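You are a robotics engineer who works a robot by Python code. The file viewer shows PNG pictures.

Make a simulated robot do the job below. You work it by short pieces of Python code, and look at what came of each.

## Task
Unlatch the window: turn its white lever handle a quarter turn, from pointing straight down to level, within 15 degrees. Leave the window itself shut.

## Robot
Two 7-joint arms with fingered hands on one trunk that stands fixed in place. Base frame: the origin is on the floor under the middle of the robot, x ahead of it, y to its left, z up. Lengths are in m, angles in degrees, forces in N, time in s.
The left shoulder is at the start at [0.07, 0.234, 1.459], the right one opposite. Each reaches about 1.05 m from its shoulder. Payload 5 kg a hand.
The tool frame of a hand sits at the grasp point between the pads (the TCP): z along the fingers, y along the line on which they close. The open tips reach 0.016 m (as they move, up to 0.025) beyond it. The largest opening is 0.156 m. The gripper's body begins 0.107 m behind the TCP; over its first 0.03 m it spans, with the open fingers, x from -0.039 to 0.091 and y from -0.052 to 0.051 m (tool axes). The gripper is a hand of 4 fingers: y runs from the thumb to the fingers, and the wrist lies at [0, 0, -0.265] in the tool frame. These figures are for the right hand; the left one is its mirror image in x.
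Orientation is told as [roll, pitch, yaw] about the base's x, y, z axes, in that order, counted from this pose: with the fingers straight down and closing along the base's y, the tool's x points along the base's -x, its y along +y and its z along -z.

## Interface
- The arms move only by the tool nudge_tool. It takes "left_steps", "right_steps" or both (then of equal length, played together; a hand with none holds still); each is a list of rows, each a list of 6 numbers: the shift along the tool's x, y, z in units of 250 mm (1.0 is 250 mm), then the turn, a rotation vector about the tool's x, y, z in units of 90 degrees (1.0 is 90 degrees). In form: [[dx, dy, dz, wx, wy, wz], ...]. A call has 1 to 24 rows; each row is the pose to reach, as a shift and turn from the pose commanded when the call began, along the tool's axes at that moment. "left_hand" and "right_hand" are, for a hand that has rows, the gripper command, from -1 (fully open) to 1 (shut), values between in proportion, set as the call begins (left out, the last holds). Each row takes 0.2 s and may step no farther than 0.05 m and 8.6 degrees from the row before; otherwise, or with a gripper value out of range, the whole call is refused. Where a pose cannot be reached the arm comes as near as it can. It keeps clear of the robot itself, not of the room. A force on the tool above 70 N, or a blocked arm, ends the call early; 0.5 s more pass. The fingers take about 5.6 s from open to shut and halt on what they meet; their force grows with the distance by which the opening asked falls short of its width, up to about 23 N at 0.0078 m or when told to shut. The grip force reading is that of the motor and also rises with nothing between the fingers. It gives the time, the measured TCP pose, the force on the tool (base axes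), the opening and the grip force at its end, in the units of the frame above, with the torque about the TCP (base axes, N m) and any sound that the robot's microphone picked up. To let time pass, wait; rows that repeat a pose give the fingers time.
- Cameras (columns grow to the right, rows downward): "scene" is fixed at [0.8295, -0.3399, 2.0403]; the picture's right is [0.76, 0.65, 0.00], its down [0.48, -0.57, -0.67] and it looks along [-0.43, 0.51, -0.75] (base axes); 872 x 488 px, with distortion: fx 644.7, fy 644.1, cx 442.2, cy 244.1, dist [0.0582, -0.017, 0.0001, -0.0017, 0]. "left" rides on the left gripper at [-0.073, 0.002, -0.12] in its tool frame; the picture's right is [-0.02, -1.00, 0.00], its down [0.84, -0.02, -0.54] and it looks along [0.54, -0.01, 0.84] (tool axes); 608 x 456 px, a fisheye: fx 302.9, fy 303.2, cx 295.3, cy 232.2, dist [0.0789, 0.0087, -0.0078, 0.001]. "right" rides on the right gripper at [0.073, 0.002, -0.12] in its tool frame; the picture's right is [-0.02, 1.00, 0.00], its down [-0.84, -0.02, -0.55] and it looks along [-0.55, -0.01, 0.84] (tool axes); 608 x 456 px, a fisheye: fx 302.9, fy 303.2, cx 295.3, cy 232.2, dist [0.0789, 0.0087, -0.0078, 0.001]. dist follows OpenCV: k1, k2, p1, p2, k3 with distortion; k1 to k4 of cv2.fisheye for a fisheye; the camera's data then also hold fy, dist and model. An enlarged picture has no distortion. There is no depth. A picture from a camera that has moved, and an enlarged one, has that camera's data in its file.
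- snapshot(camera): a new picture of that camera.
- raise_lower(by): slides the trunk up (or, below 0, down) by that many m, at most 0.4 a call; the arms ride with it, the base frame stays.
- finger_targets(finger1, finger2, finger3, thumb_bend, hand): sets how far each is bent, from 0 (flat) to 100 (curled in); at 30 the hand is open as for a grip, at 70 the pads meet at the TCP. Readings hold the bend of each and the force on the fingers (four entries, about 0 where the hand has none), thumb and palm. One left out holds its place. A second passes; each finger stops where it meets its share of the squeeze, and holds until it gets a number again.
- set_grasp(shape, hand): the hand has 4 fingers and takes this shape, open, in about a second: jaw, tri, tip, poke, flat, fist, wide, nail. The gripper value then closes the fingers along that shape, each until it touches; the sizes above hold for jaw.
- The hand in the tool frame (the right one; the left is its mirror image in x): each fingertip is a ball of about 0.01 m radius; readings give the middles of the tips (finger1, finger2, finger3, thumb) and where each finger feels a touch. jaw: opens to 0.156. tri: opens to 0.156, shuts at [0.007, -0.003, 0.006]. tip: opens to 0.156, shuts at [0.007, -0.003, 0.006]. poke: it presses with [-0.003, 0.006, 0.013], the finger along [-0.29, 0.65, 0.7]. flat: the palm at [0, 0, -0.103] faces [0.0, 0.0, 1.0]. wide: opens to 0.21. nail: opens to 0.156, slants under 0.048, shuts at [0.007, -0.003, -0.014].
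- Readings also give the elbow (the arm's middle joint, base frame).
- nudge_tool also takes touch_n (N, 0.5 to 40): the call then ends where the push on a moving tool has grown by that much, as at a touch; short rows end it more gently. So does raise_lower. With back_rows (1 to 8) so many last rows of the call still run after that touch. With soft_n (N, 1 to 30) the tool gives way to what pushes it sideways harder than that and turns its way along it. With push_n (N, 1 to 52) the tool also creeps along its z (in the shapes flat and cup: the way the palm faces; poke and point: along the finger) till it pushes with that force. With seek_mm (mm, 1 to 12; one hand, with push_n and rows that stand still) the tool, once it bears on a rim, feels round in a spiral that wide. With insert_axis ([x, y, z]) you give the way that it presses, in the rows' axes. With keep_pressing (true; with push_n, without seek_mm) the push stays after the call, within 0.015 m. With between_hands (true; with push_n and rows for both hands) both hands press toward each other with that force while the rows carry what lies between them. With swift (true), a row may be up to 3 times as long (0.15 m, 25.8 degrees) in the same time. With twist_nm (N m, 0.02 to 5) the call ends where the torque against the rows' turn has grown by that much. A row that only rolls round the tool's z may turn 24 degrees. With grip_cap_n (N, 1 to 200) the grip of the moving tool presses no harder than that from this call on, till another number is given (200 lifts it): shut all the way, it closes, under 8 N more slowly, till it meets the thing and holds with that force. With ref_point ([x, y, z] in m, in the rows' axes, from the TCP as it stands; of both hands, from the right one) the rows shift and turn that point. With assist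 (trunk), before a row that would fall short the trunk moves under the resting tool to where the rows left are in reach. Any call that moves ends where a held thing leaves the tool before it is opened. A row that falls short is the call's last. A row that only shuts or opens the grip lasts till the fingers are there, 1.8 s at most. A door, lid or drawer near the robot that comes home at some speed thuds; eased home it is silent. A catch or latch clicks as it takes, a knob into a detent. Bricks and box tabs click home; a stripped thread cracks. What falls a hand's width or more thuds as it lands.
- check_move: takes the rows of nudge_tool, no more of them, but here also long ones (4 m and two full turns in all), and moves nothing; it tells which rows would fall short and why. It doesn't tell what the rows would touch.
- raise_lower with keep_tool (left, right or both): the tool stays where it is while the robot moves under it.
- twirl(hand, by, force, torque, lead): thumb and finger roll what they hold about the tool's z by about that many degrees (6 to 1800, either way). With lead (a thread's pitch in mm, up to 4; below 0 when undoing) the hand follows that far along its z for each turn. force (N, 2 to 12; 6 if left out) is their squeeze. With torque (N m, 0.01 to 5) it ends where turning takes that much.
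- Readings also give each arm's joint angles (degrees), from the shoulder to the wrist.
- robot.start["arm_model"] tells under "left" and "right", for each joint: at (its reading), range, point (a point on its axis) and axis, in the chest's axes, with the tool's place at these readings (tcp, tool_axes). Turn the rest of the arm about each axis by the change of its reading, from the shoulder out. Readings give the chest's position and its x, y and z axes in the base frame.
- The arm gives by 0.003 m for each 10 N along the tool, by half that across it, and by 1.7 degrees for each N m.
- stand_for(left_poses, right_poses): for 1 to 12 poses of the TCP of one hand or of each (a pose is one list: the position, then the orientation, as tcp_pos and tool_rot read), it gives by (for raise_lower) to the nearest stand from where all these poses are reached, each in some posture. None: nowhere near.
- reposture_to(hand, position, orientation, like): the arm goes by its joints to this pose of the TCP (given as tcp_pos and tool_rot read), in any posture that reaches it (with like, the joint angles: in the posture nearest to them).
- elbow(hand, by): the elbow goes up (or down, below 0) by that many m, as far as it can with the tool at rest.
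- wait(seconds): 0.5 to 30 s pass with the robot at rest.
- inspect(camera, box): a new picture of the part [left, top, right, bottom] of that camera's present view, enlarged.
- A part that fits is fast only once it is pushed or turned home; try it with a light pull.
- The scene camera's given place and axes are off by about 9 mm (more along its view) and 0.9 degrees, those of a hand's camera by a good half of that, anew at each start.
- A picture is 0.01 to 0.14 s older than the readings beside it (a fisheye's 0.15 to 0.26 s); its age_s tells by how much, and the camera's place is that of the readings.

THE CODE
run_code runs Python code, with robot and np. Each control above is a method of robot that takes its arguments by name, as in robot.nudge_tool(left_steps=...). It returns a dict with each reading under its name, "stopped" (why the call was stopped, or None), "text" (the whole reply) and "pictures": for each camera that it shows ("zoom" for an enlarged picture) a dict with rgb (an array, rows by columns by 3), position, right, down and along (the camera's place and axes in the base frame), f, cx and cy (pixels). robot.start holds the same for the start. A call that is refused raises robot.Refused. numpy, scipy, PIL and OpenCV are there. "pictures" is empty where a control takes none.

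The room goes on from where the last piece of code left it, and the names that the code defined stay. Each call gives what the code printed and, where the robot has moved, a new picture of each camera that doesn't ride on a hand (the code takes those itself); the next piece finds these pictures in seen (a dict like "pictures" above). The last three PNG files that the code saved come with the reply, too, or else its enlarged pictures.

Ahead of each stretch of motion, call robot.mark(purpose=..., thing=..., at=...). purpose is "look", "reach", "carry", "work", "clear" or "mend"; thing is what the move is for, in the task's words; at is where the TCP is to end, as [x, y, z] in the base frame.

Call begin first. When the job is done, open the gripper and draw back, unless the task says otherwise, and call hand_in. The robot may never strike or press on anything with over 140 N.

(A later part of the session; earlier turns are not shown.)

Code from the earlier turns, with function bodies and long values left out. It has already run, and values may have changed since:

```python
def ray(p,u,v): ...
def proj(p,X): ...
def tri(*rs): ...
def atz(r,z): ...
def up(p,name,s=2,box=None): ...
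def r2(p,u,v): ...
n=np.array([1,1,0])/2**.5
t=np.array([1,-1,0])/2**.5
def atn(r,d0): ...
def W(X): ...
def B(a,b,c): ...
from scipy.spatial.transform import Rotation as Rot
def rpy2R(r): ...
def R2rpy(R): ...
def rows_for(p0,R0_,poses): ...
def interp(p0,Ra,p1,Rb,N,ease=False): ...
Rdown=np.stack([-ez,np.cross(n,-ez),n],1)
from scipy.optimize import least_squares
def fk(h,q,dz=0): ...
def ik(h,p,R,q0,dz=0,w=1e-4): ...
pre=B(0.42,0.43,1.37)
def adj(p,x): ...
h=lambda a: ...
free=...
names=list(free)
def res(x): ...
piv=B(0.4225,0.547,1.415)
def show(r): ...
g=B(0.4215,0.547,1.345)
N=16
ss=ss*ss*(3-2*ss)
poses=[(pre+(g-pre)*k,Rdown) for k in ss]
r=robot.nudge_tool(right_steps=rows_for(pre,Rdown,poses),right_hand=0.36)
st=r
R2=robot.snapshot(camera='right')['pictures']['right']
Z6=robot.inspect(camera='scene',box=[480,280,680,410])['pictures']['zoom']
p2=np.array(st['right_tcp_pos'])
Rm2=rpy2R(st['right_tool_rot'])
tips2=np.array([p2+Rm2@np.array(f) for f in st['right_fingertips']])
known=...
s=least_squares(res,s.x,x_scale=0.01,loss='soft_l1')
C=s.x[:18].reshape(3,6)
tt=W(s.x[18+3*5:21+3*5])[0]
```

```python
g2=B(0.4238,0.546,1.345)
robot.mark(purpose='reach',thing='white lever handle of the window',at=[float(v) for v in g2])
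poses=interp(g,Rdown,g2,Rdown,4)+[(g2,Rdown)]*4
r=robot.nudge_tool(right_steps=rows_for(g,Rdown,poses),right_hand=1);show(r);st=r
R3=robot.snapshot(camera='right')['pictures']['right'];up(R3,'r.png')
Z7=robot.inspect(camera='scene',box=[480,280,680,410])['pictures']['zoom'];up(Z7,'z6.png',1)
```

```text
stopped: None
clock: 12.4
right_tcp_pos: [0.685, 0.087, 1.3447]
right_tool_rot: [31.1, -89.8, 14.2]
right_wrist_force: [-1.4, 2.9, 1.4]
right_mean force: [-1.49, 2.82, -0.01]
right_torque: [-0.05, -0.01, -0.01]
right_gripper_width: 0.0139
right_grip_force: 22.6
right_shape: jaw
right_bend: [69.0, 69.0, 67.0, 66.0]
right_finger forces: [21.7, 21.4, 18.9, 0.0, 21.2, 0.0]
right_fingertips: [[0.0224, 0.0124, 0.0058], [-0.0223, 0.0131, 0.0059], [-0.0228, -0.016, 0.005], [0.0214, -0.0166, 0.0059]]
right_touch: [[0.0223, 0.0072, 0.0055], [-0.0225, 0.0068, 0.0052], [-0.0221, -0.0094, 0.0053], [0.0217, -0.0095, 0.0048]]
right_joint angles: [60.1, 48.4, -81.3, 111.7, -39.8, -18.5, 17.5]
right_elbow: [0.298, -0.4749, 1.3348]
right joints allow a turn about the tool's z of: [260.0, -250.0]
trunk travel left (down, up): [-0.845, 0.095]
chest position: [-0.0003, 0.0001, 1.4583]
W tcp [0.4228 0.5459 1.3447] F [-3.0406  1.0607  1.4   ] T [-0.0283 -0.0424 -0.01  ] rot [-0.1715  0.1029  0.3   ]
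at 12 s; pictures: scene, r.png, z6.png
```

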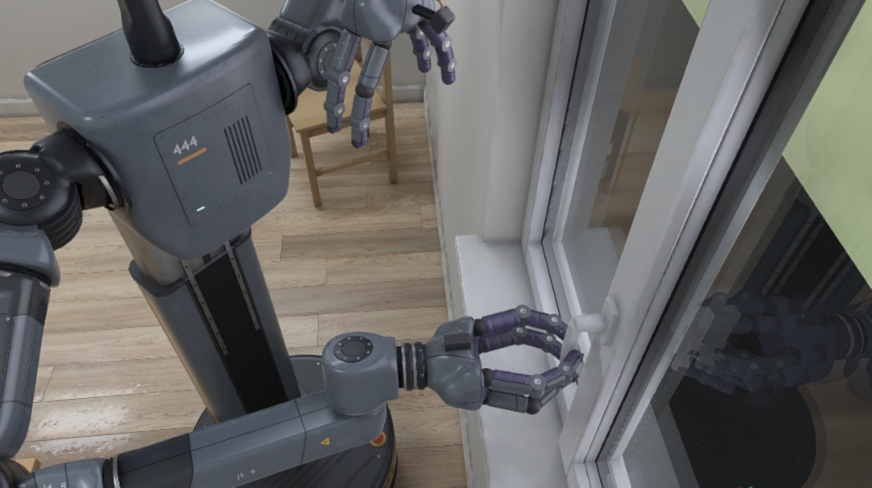

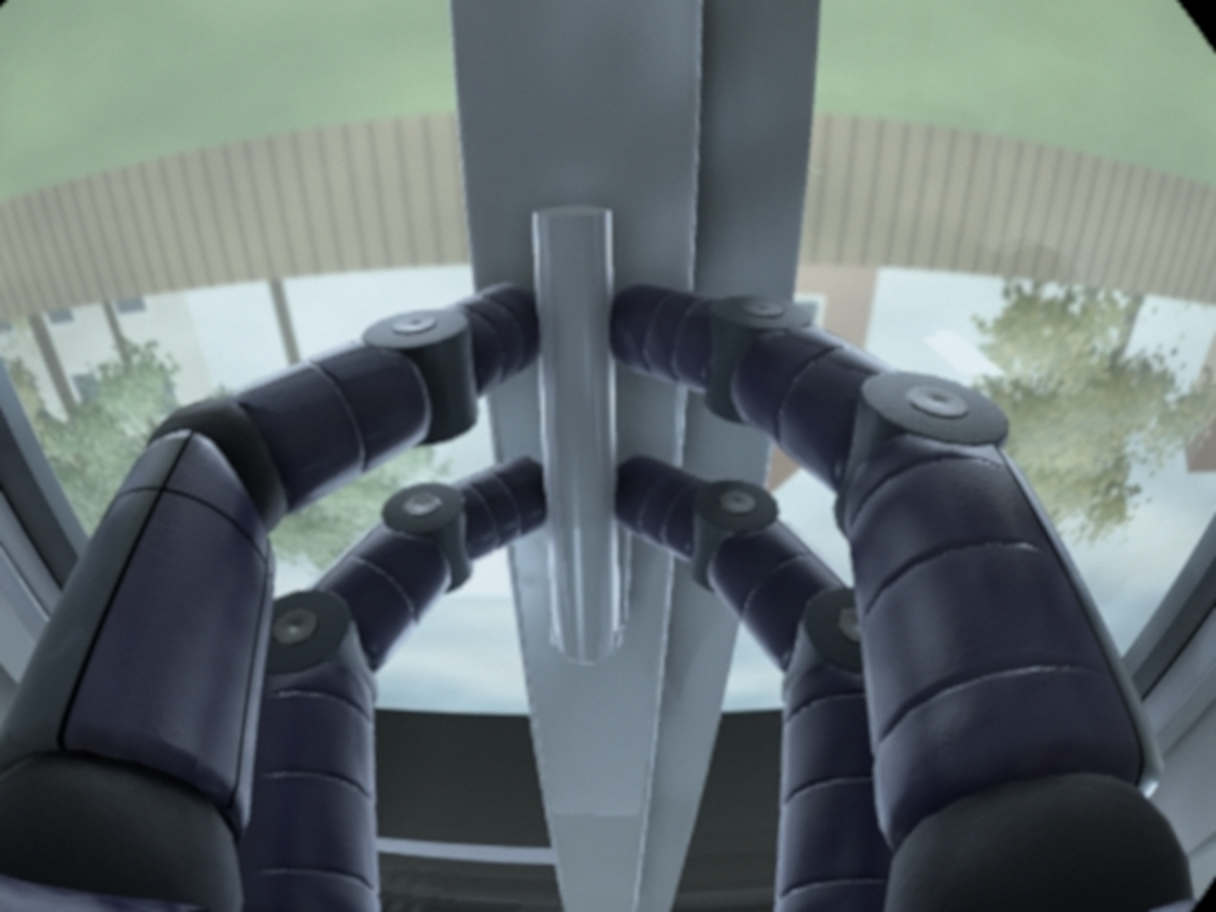

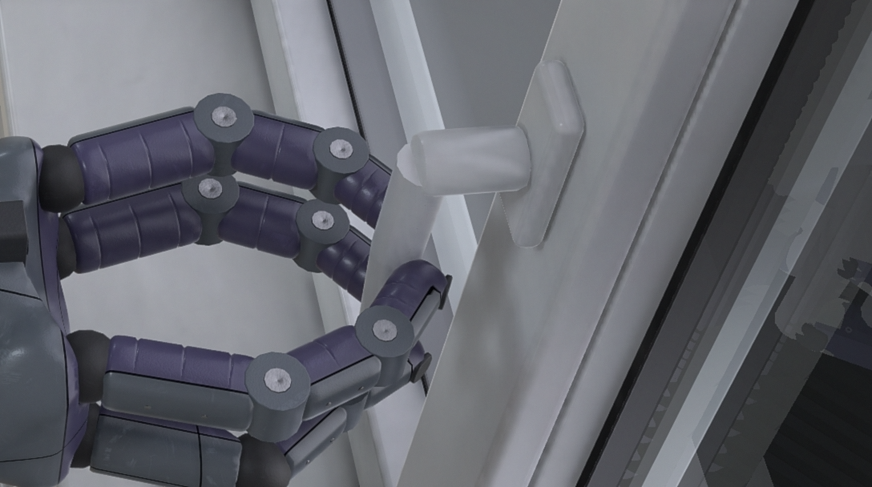

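```python
piv=B(0.4238,0.546,1.4175)
def arc(a,off=np.zeros(3)):
    Q=Rot.from_rotvec(-n*a,degrees=True).as_matrix()
    return (piv+Q@(g2-piv)+off,Q@Rdown)
robot.mark(purpose='work',thing='white lever handle of the window',at=[float(v) for v in arc(90)[0]])
poses=[arc(a) for a in (2,5,9,13,17,21,25)]
r=robot.nudge_tool(right_steps=rows_for(g2,Rdown,poses),touch_n=28);show(r);st=r
print(W(arc(25)[0]))
R4=robot.snapshot(camera='right')['pictures']['right'];up(R4,'r.png',1)
Z7=robot.inspect(camera='scene',box=[480,280,680,410])['pictures']['zoom'];up(Z7,'z6.png',1)
```

```text
stopped: None
clock: 14.3
right_tcp_pos: [0.6959, 0.078, 1.3487]
right_tool_rot: [-88.2, -67.3, 134.7]
right_wrist_force: [-15.9, 15.0, -5.3]
right_torque: [0.65, 0.97, 0.2]
right_gripper_width: 0.0139
right_grip_force: 23.1
right_shape: jaw
right_bend: [62.0, 69.0, 66.0, 68.0]
right_finger forces: [33.2, 23.3, 25.5, 0.1, 10.2, 0.0]
right_fingertips: [[0.022, 0.0241, 0.0078], [-0.0218, 0.0125, 0.0063], [-0.0215, -0.0181, 0.0062], [0.0232, -0.006, 0.0013]]
right_touch: [[0.0239, 0.0183, 0.0057], [-0.0196, 0.007, 0.0051], [-0.0239, -0.0117, 0.0056], [0.0205, -0.0002, 0.0034]]
right_joint angles: [66.2, 50.4, -85.3, 108.8, -48.1, -14.8, 7.8]
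right_elbow: [0.3001, -0.4853, 1.3626]
right joints allow a turn about the tool's z of: [300.0, -230.0]
trunk travel left (down, up): [-0.845, 0.095]
chest position: [-0.0024, 0.0032, 1.4591]
W tcp [0.4369 0.5472 1.3487] F [-21.8496  -0.6364  -5.3   ] T [-0.2263  1.1455  0.2   ] rot [ -0.416  -22.6968   1.4803]
[0.4544 0.546  1.3518]
at 14 s; pictures: scene, r.png, z6.png
```

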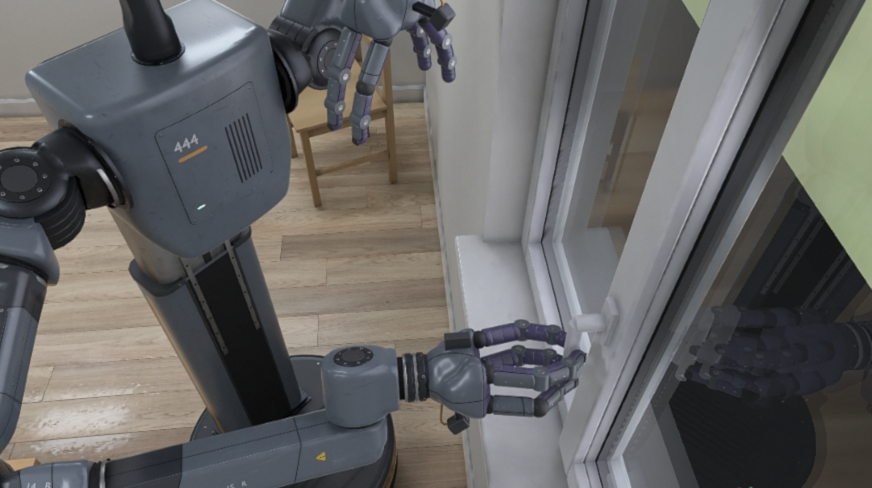

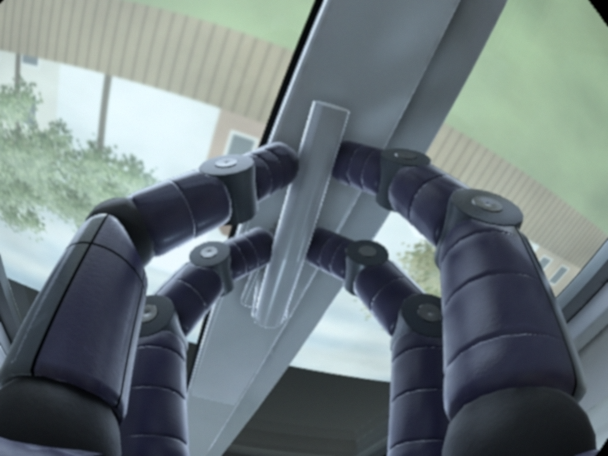

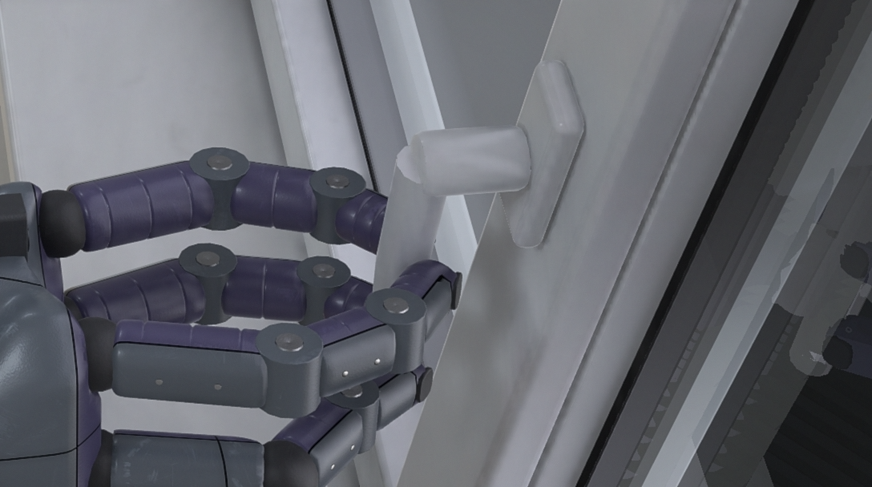

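```python
def lever(r):
    p=np.array(r['right_tcp_pos']);R=rpy2R(r['right_tool_rot']);f=np.array(r['right_fingertips'])
    lo=W(p+R@(f[0]+f[3])/2);hi=W(p+R@(f[1]+f[2])/2);pv=np.array([0.4245,0,1.4175])
    F=np.array(r.get('right_mean force',r['right_wrist_force']));T=np.array(r['right_torque'])
    tq=(T+np.cross(p-piv,F))@n
    print('lo',lo,'hi',hi,'ang lo %.1f hi %.1f pair %.1f'%tuple(np.degrees(np.arctan2(d[0],-d[2])) for d in (lo-pv,hi-pv,lo-hi)),'torque %.2f'%tq)
lever(st)
print(st['text'])
sn=robot.snapshot(camera='right');print(sn['text']);R5=sn['pictures']['right'];up(R5,'r.png',2)
print(W(R4['position']),W(R5['position']))
for P,uv in ((R3,h((572,213))),(R4,(331,107))):
    print(W(atn(ray(adj(P,C[1]),*uv),0.5505)))
```

```text
lo [0.4372 0.5515 1.3243] hi [0.431  0.5536 1.3697] ang lo 7.8 hi 7.7 pair 7.8 torque 2.72
clock: 14.3
left_tcp_pos: [0.3321, 0.1637, 1.5377]
left_tool_rot: [-0.2, -0.2, 0.1]
left_wrist_force: [0.5, -0.3, 0.5]
left_torque: [-0.02, 0.0, -0.01]
left_gripper_width: 0.1558
left_grip_force: 0.0
left_shape: jaw
left_bend: [30.0, 30.0, 30.0, 30.0]
left_finger forces: [0.1, 0.0, 0.0, 0.1, 0.0, 0.1]
left_fingertips: [[-0.022, 0.0881, 0.0061], [0.0218, 0.0881, 0.0057], [0.0225, -0.0884, 0.0062], [-0.0214, -0.0878, 0.0062]]
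left_joint angles: [5.1, 131.6, 36.3, 117.1, -33.6, 98.9, -45.6]
left_elbow: [0.0733, 0.4827, 1.7119]
right_tcp_pos: [0.6959, 0.078, 1.3487]
right_tool_rot: [-88.2, -67.3, 134.7]
right_wrist_force: [-15.9, 15.0, -5.3]
right_torque: [0.65, 0.97, 0.2]
right_gripper_width: 0.0139
right_grip_force: 23.1
right_shape: jaw
right_bend: [62.0, 69.0, 66.0, 68.0]
right_finger forces: [33.2, 23.3, 25.5, 0.1, 10.2, 0.0]
right_fingertips: [[0.022, 0.0241, 0.0078], [-0.0218, 0.0125, 0.0063], [-0.0215, -0.0181, 0.0062], [0.0232, -0.006, 0.0013]]
right_touch: [[0.0239, 0.0183, 0.0057], [-0.0196, 0.007, 0.0051], [-0.0239, -0.0117, 0.0056], [0.0205, -0.0002, 0.0034]]
right_joint angles: [66.2, 50.4, -85.3, 108.8, -48.1, -14.8, 7.8]
right_elbow: [0.3001, -0.4853, 1.3626]
right joints allow a turn about the tool's z of: [300.0, -230.0]
trunk travel left (down, up): [-0.845, 0.095]
chest position: [-0.0024, 0.0032, 1.4591]
chest axes: [[1.0, 0.0004, 0.002], [-0.0004, 1.0, -0.0029], [-0.002, 0.0029, 1.0]]
taken
[0.4662 0.4274 1.2818] [0.4662 0.4274 1.2818]
[0.4252 0.5505 1.2996]
[0.4412 0.5505 1.3018]
at 14 s; pictures: r.png
```

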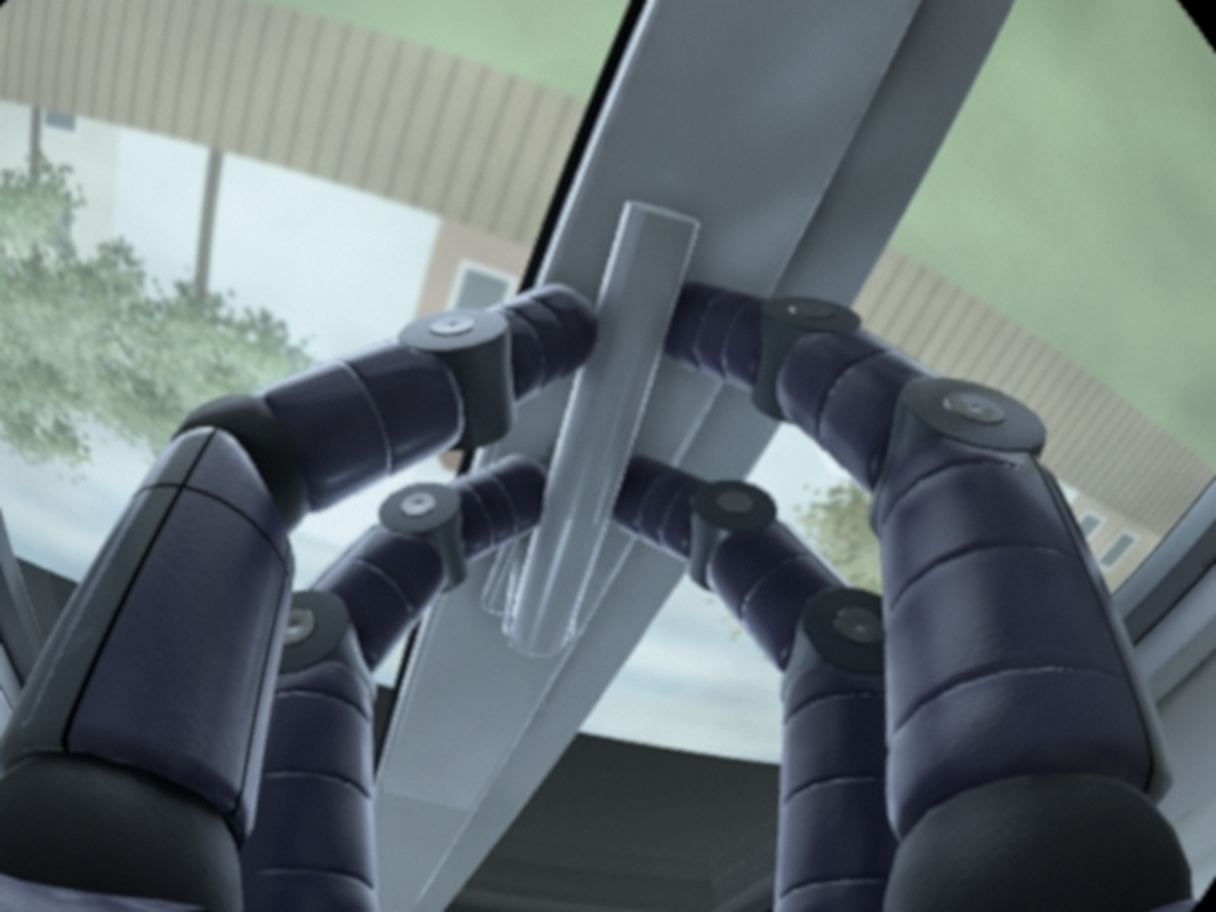

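```python
cmd=arc(25)
def tang(a): return B(np.cos(np.radians(a)),0,np.sin(np.radians(a)))
def Rn(a): return Rot.from_rotvec(-n*a,degrees=True).as_matrix()
tgt=(cmd[0]+0.010*tang(14),Rn(28)@Rdown)
r=robot.nudge_tool(right_steps=rows_for(*cmd,interp(*cmd,*tgt,3)),touch_n=14);show(r);st=r;lever(r);cmd=tgt
print(W(cmd[0]))
R4=robot.snapshot(camera='right')['pictures']['right'];up(R4,'r.png',1)
```

```text
stopped: None
clock: 15.4
right_tcp_pos: [0.7005, 0.075, 1.3491]
right_tool_rot: [-88.0, -63.8, 134.8]
right_wrist_force: [-18.9, 19.8, -7.2]
right_torque: [0.44, 0.73, 0.22]
right_gripper_width: 0.0138
right_grip_force: 22.9
right_shape: jaw
right_bend: [62.0, 68.0, 67.0, 69.0]
right_finger forces: [32.3, 25.2, 21.2, 0.0, 9.7, 0.0]
right_fingertips: [[0.022, 0.0241, 0.0078], [-0.0221, 0.0128, 0.0056], [-0.0217, -0.0173, 0.0055], [0.0232, -0.006, 0.0013]]
right_touch: [[0.024, 0.0172, 0.0058], [-0.0211, 0.0072, 0.0044], [-0.0243, -0.011, 0.0053], [0.0214, -0.0003, 0.0027]]
right_joint angles: [66.3, 50.7, -84.7, 107.9, -50.1, -13.0, 6.7]
right_elbow: [0.2964, -0.4826, 1.3612]
right joints allow a turn about the tool's z of: [310.0, -230.0]
trunk travel left (down, up): [-0.845, 0.095]
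chest position: [-0.0032, 0.0052, 1.4593]
W tcp [0.4423 0.5484 1.3491] F [-27.365    0.6364  -7.2   ] T [-0.2051  0.8273  0.22  ] rot [ -0.503  -26.1962   1.7685]
lo [0.444  0.5526 1.3248] hi [0.4345 0.554  1.3697] ang lo 11.9 hi 11.8 pair 12.0 torque 2.83
[0.4641 0.546  1.3542]
at 15 s; pictures: scene, r.png
```

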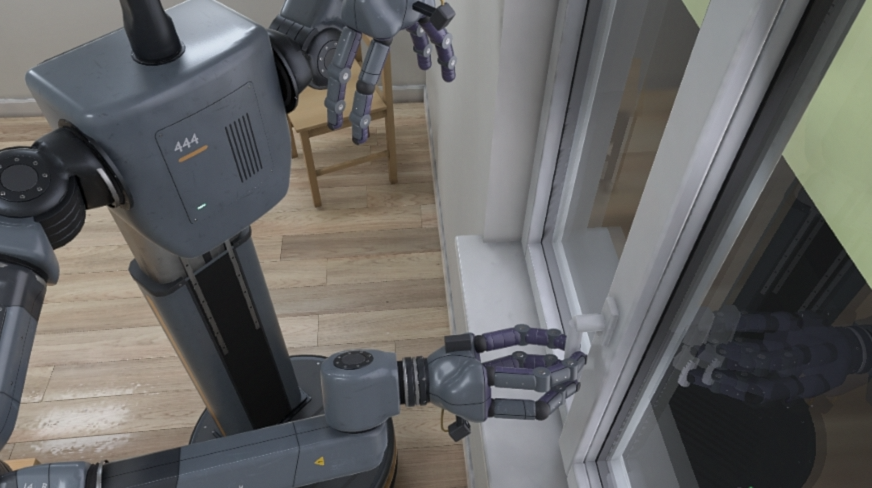

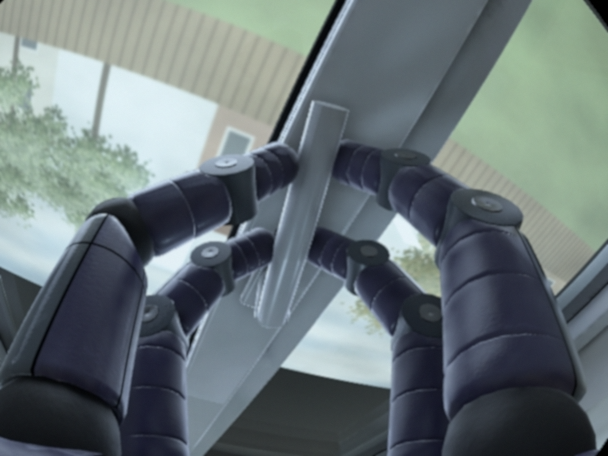

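```python
piv=B(0.4245,0.546,1.4175)
N=12
poses=[(piv+Rn(40*k)@(cmd[0]-piv)+0.002*k*n,Rn(40*k)@cmd[1]) for k in np.linspace(0,1,N+1)[1:]]
chk=poses+[(piv+Rn(a)@(cmd[0]-piv)+0.002*n,Rn(a)@cmd[1]) for a in (48,56,64,72,80)]
c=robot.check_move(right_steps=rows_for(*cmd,chk));print(c['text'])
if 'every row' in c['text']:
    r=robot.nudge_tool(right_steps=rows_for(*cmd,poses),touch_n=25);show(r);st=r;lever(r);cmd=poses[-1]
    print(W(cmd[0]))
    R4=robot.snapshot(camera='right')['pictures']['right'];up(R4,'r.png',1)
    Z7=robot.inspect(camera='scene',box=[480,280,680,410])['pictures']['zoom'];up(Z7,'z6.png',1)
```

```text
every row is in reach
right fingertips at the last pose, as now bent (base frame): [[0.762, 0.023, 1.43], [0.729, 0.055, 1.426], [0.722, 0.061, 1.455], [0.752, 0.026, 1.458]]
stopped: None
clock: 18.3
right_tcp_pos: [0.7293, 0.0468, 1.3783]
right_tool_rot: [-87.8, -23.7, 135.2]
right_wrist_force: [-14.5, 10.8, -22.0]
right_torque: [0.34, 0.83, 0.03]
right_gripper_width: 0.0134
right_grip_force: 23.3
right_shape: jaw
right_bend: [62.0, 68.0, 67.0, 69.0]
right_finger forces: [32.5, 25.2, 20.9, 0.1, 10.0, 0.0]
right_fingertips: [[0.022, 0.0241, 0.0078], [-0.0218, 0.0144, 0.0068], [-0.0222, -0.0159, 0.005], [0.0232, -0.006, 0.0013]]
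right_touch: [[0.024, 0.0177, 0.006], [-0.0208, 0.0075, 0.0049], [-0.0239, -0.0093, 0.0037], [0.0214, 0.001, 0.0037]]
right_joint angles: [82.0, 53.1, -95.3, 104.8, -58.3, -10.3, -14.9]
right_elbow: [0.3061, -0.4932, 1.4229]
right joints allow a turn about the tool's z of: [350.0, -190.0]
trunk travel left (down, up): [-0.845, 0.095]
chest position: [-0.001, 0.0022, 1.4579]
W tcp [0.4826 0.5488 1.3783] F [-17.8898  -2.6163 -22.    ] T [-0.3465  0.8273  0.03  ] rot [ -1.1572 -66.2943   2.126 ]
lo [0.4996 0.553  1.3608] hi [0.4626 0.5546 1.3876] ang lo 52.9 hi 51.9 pair 54.0 torque 2.81
[0.4955 0.548  1.3945]
at 18 s; pictures: scene, r.png, z6.png
```

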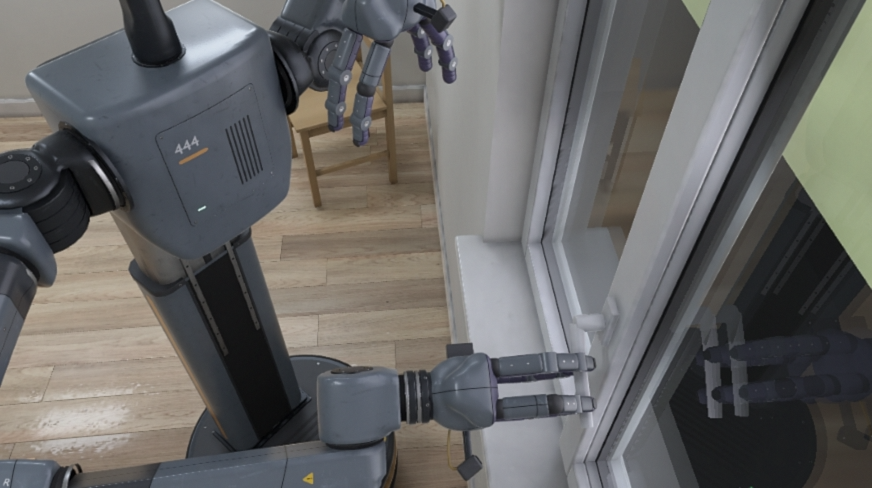

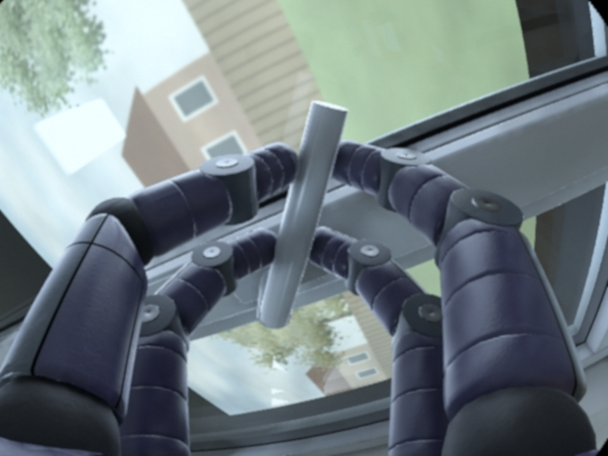

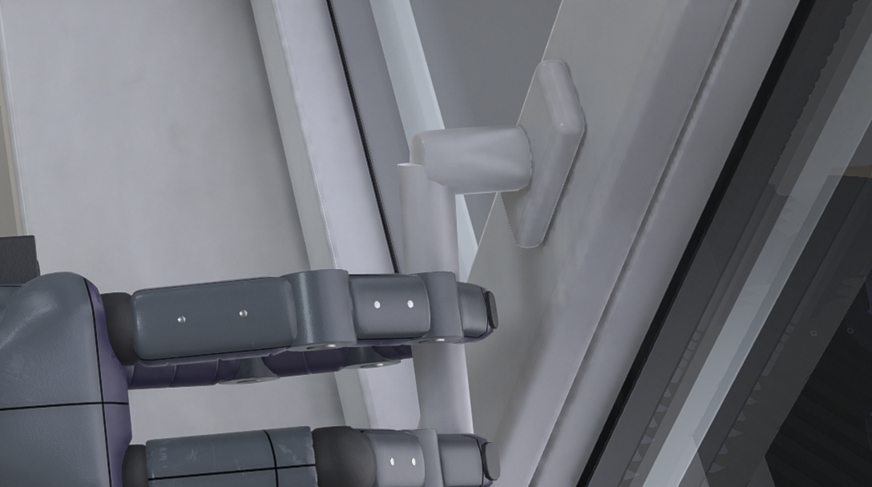

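```python
angs=[2,5.5,9,12.5,16,19.5,23,26.5,30,33,35,36]
poses=[(piv+Rn(a)@(cmd[0]-piv),Rn(a)@cmd[1]) for a in angs]
r=robot.nudge_tool(right_steps=rows_for(*cmd,poses),touch_n=20);show(r);st=r;lever(r);cmd=poses[-1]
print(W(cmd[0]))
R4=robot.snapshot(camera='right')['pictures']['right'];up(R4,'r.png',1)
Z7=robot.inspect(camera='scene',box=[480,280,680,410])['pictures']['zoom'];up(Z7,'z6.png',1)
```

```text
stopped: None
clock: 21.0
right_tcp_pos: [0.7382, 0.0386, 1.4222]
right_tool_rot: [-87.9, 12.2, 135.4]
right_wrist_force: [-5.5, 1.8, -30.5]
right_torque: [0.25, 0.72, -0.24]
right_gripper_width: 0.0134
right_grip_force: 22.8
right_shape: jaw
right_bend: [62.0, 68.0, 68.0, 69.0]
right_finger forces: [31.6, 25.6, 19.2, 0.0, 9.8, 0.0]
right_fingertips: [[0.022, 0.0241, 0.0078], [-0.0234, 0.0148, 0.0059], [-0.0223, -0.0147, 0.0052], [0.0232, -0.006, 0.0013]]
right_touch: [[0.0229, 0.0178, 0.0061], [-0.021, 0.0092, 0.0046], [-0.0234, -0.0102, 0.0041], [0.0214, 0.0007, 0.003]]
right_joint angles: [100.8, 52.6, -110.2, 105.6, -56.0, -12.7, -42.2]
right_elbow: [0.3038, -0.4944, 1.4921]
right joints allow a turn about the tool's z of: [360.0, -160.0]
trunk travel left (down, up): [-0.845, 0.095]
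chest position: [0.0037, 0.0007, 1.4581]
W tcp [0.4947 0.5493 1.4222] F [ -5.1619  -2.6163 -30.5   ] T [-0.3323  0.6859 -0.24  ] rot [  -1.5162 -102.1949    1.7991]
lo [0.5187 0.5537 1.418 ] hi [0.4724 0.5547 1.4171] ang lo 90.3 hi 89.5 pair 91.1 torque 2.80
[0.4955 0.548  1.4407]
at 21 s; pictures: scene, r.png, z6.png
```

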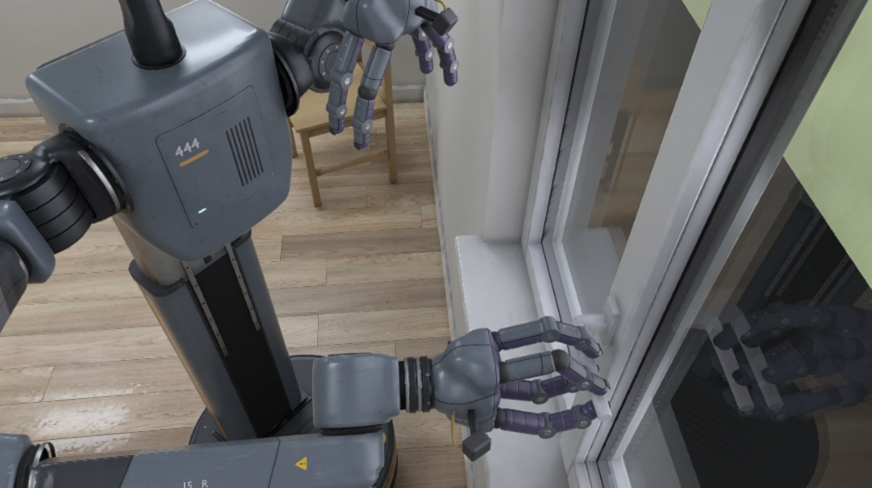

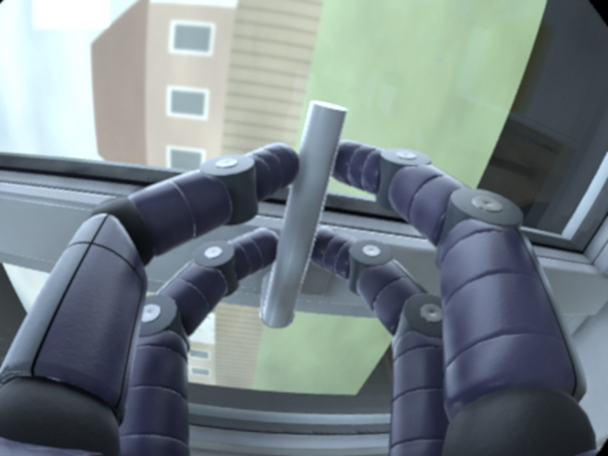

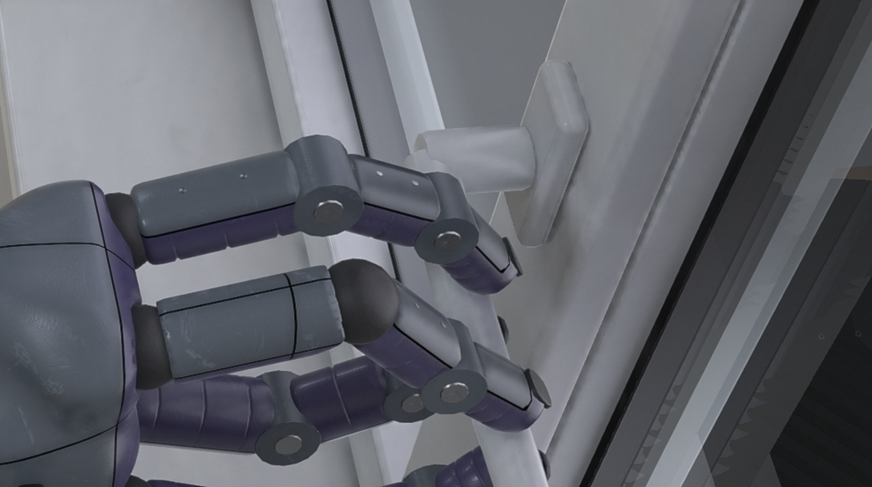

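```python
end=B(0.494,0.41,1.419)
robot.mark(purpose='clear',thing='white lever handle of the window',at=[float(v) for v in end])
tgt=(B(0.494,0.549,1.419),Rn(98)@Rdown)
poses=interp(*cmd,*tgt,5)
r=robot.nudge_tool(right_steps=rows_for(*cmd,poses),right_hand=0.2);show(r);st=r;cmd=tgt
R4=robot.snapshot(camera='right')['pictures']['right'];up(R4,'r.png',1)
Z7=robot.inspect(camera='scene',box=[480,280,680,410])['pictures']['zoom'];up(Z7,'z6.png',1)
```

```text
stopped: None
clock: 22.5
right_tcp_pos: [0.738, 0.0392, 1.4203]
right_tool_rot: [-90.2, 8.2, 134.7]
right_wrist_force: [0.2, 0.3, -0.1]
right_torque: [-0.04, 0.03, 0.02]
right_gripper_width: 0.0624
right_grip_force: 0.1
right_shape: jaw
right_bend: [54.0, 54.0, 54.0, 54.0]
right_finger forces: [0.1, 0.0, 0.0, 0.0, 0.0, 0.0]
right_fingertips: [[0.0226, 0.0417, 0.0062], [-0.0219, 0.0415, 0.0065], [-0.0213, -0.0399, 0.0066], [0.0224, -0.0407, 0.0062]]
right_joint angles: [95.8, 52.4, -106.3, 104.5, -60.5, -14.1, -36.5]
right_elbow: [0.3097, -0.4941, 1.4762]
right joints allow a turn about the tool's z of: [360.0, -170.0]
trunk travel left (down, up): [-0.845, 0.095]
chest position: [0.0003, 0.001, 1.4609]
W tcp [0.4941 0.5496 1.4203] F [-0.0707  0.3536 -0.1   ] T [-0.0495 -0.0071  0.02  ] rot [ -0.0857 -98.2002  -0.3712]
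at 22 s; pictures: scene, r.png, z6.png
```

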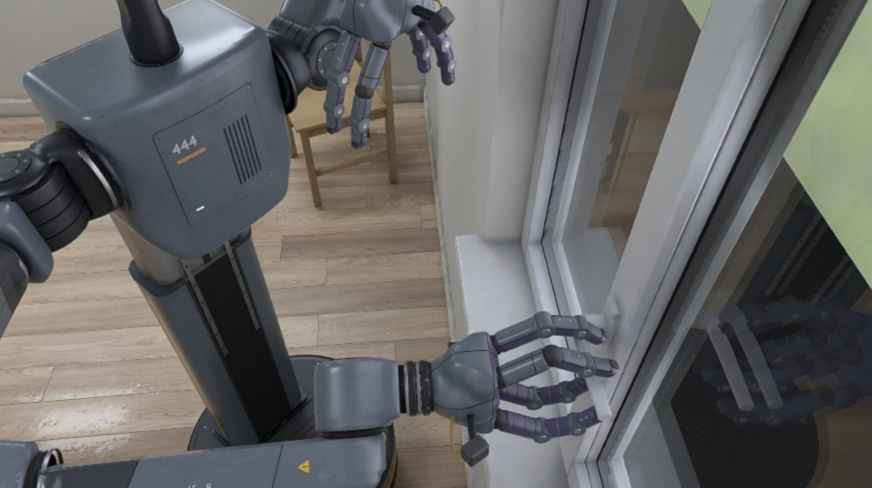

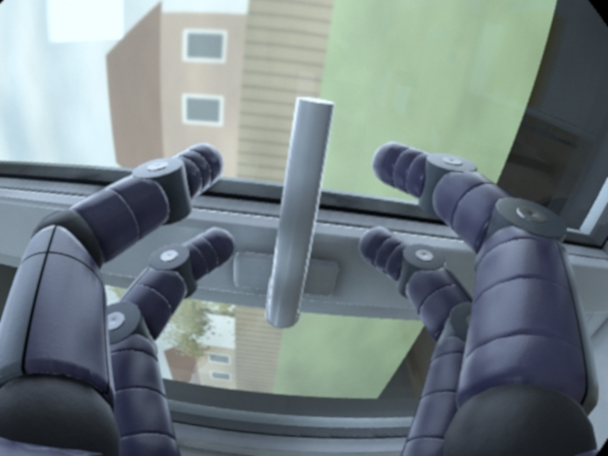

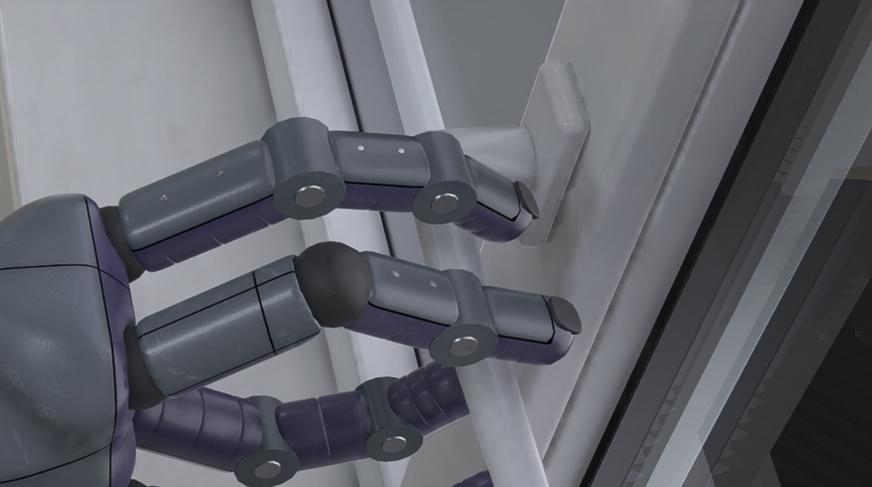

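```python
N=10;ss=np.linspace(0,1,N+1)[1:];ss=ss*ss*(3-2*ss)
poses=[(cmd[0]+(end-cmd[0])*k,cmd[1]) for k in ss]
c=robot.check_move(right_steps=rows_for(*cmd,poses));print(c['text'])
if 'every row' in c['text']:
    r=robot.nudge_tool(right_steps=rows_for(*cmd,poses),right_hand=-1);show(r);st=r;cmd=poses[-1]
    R6=robot.snapshot(camera='right')['pictures']['right'];up(R6,'r.png',2)
    Z8=robot.inspect(camera='scene',box=[400,260,680,445])['pictures']['zoom'];up(Z8,'z8.png',2)
```

```text
every row is in reach
right fingertips at the last pose, as now bent (base frame): [[0.663, -0.075, 1.381], [0.632, -0.044, 1.374], [0.624, -0.036, 1.456], [0.656, -0.067, 1.462]]
stopped: None
clock: 25.0
right_tcp_pos: [0.6391, -0.0599, 1.4179]
right_tool_rot: [-90.1, 8.2, 135.0]
right_wrist_force: [-0.2, 0.1, -0.5]
right_torque: [-0.01, -0.03, -0.02]
right_gripper_width: 0.1549
right_grip_force: 0.0
right_shape: jaw
right_bend: [30.0, 30.0, 30.0, 30.0]
right_finger forces: [0.0, 0.0, 0.1, 0.0, 0.1, 0.1]
right_fingertips: [[0.0226, 0.0873, 0.0058], [-0.0222, 0.0873, 0.0058], [-0.0227, -0.0879, 0.0061], [0.0218, -0.087, 0.0065]]
right_joint angles: [88.7, 77.3, -94.6, 122.2, -93.5, -5.0, -8.1]
right_elbow: [0.1778, -0.5711, 1.456]
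right joints allow a turn about the tool's z of: [180.0, -240.0]
trunk travel left (down, up): [-0.845, 0.095]
chest position: [-0.0, 0.0008, 1.4609]
W tcp [0.4943 0.4096 1.4179] F [-0.2121 -0.0707 -0.5   ] T [ 0.0141 -0.0283 -0.02  ] rot [  0.0857 -98.2     -0.0742]
at 25 s; pictures: scene, r.png, z8.png
```

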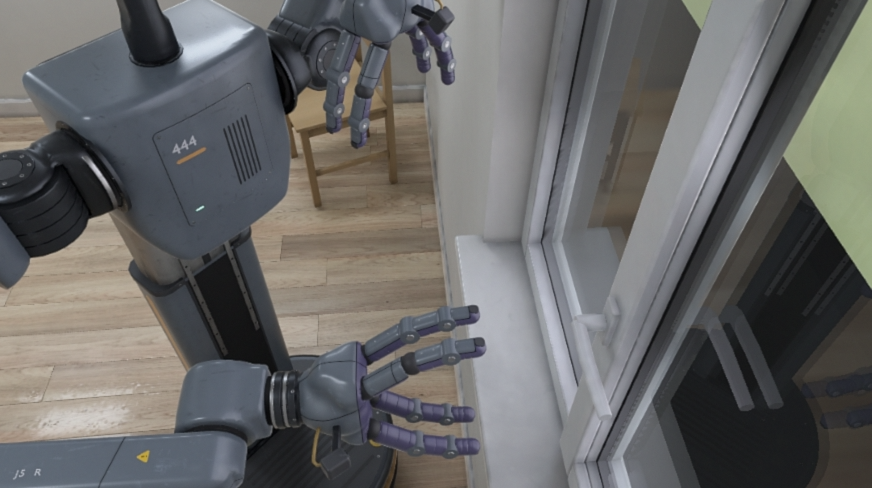

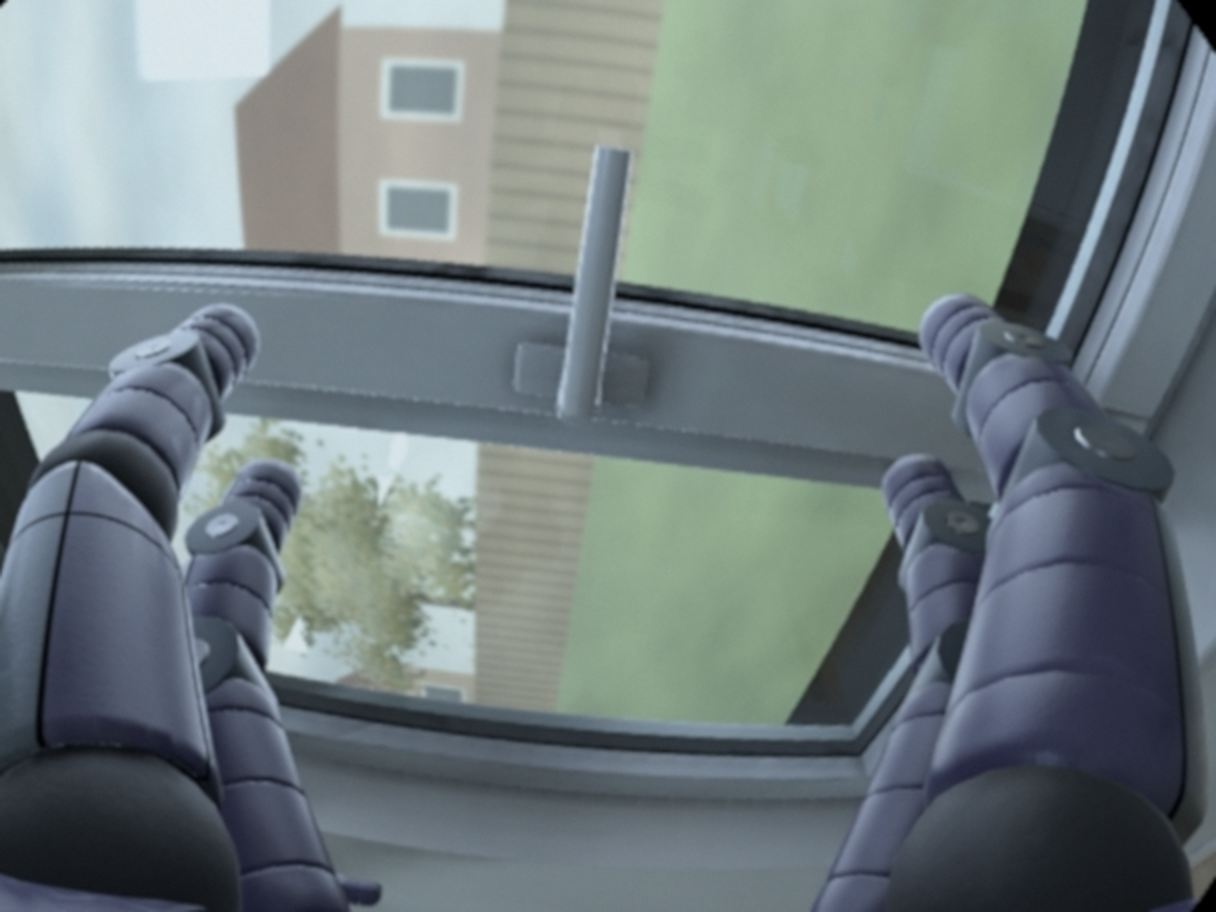

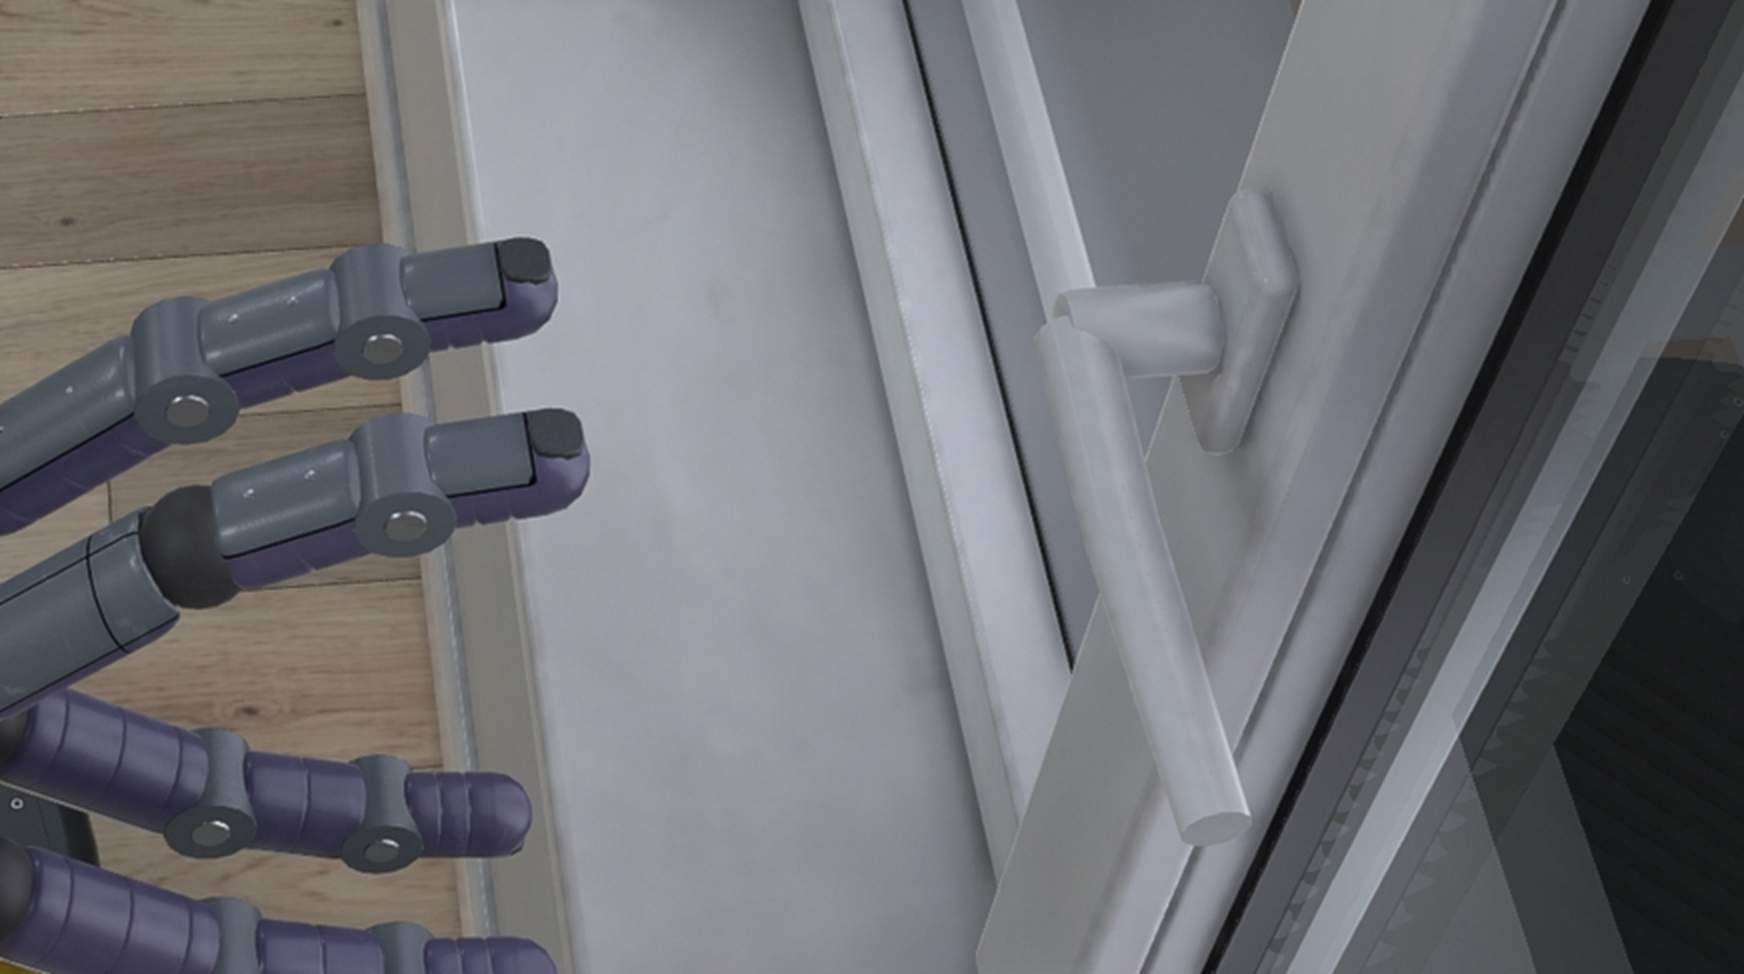

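```python
a,e1=tri(ray(adj(Z8,C[0]),*h((1218,828))),ray(adj(R6,C[1]),*h((612,149))))
b,e2=tri(ray(adj(Z8,C[0]),*h((1068,335))),ray(adj(R6,C[1]),*h((576,405))))
d=W(a-b);print(W(a),W(b),e1,e2,'angle from straight down',np.degrees(np.arctan2(d[0],-d[2])))
```

```text
[0.5425 0.5521 1.4193] [0.4252 0.5476 1.4207] [0.0020519289305182694, 0.0020519289305182004] [0.0010884248957407406, 0.0010884248957407556] angle from straight down 89.33334847849447
at 25 s; pictures: none, as the robot has not moved
```

Request:
hand_in()

```text
Handed in.
```

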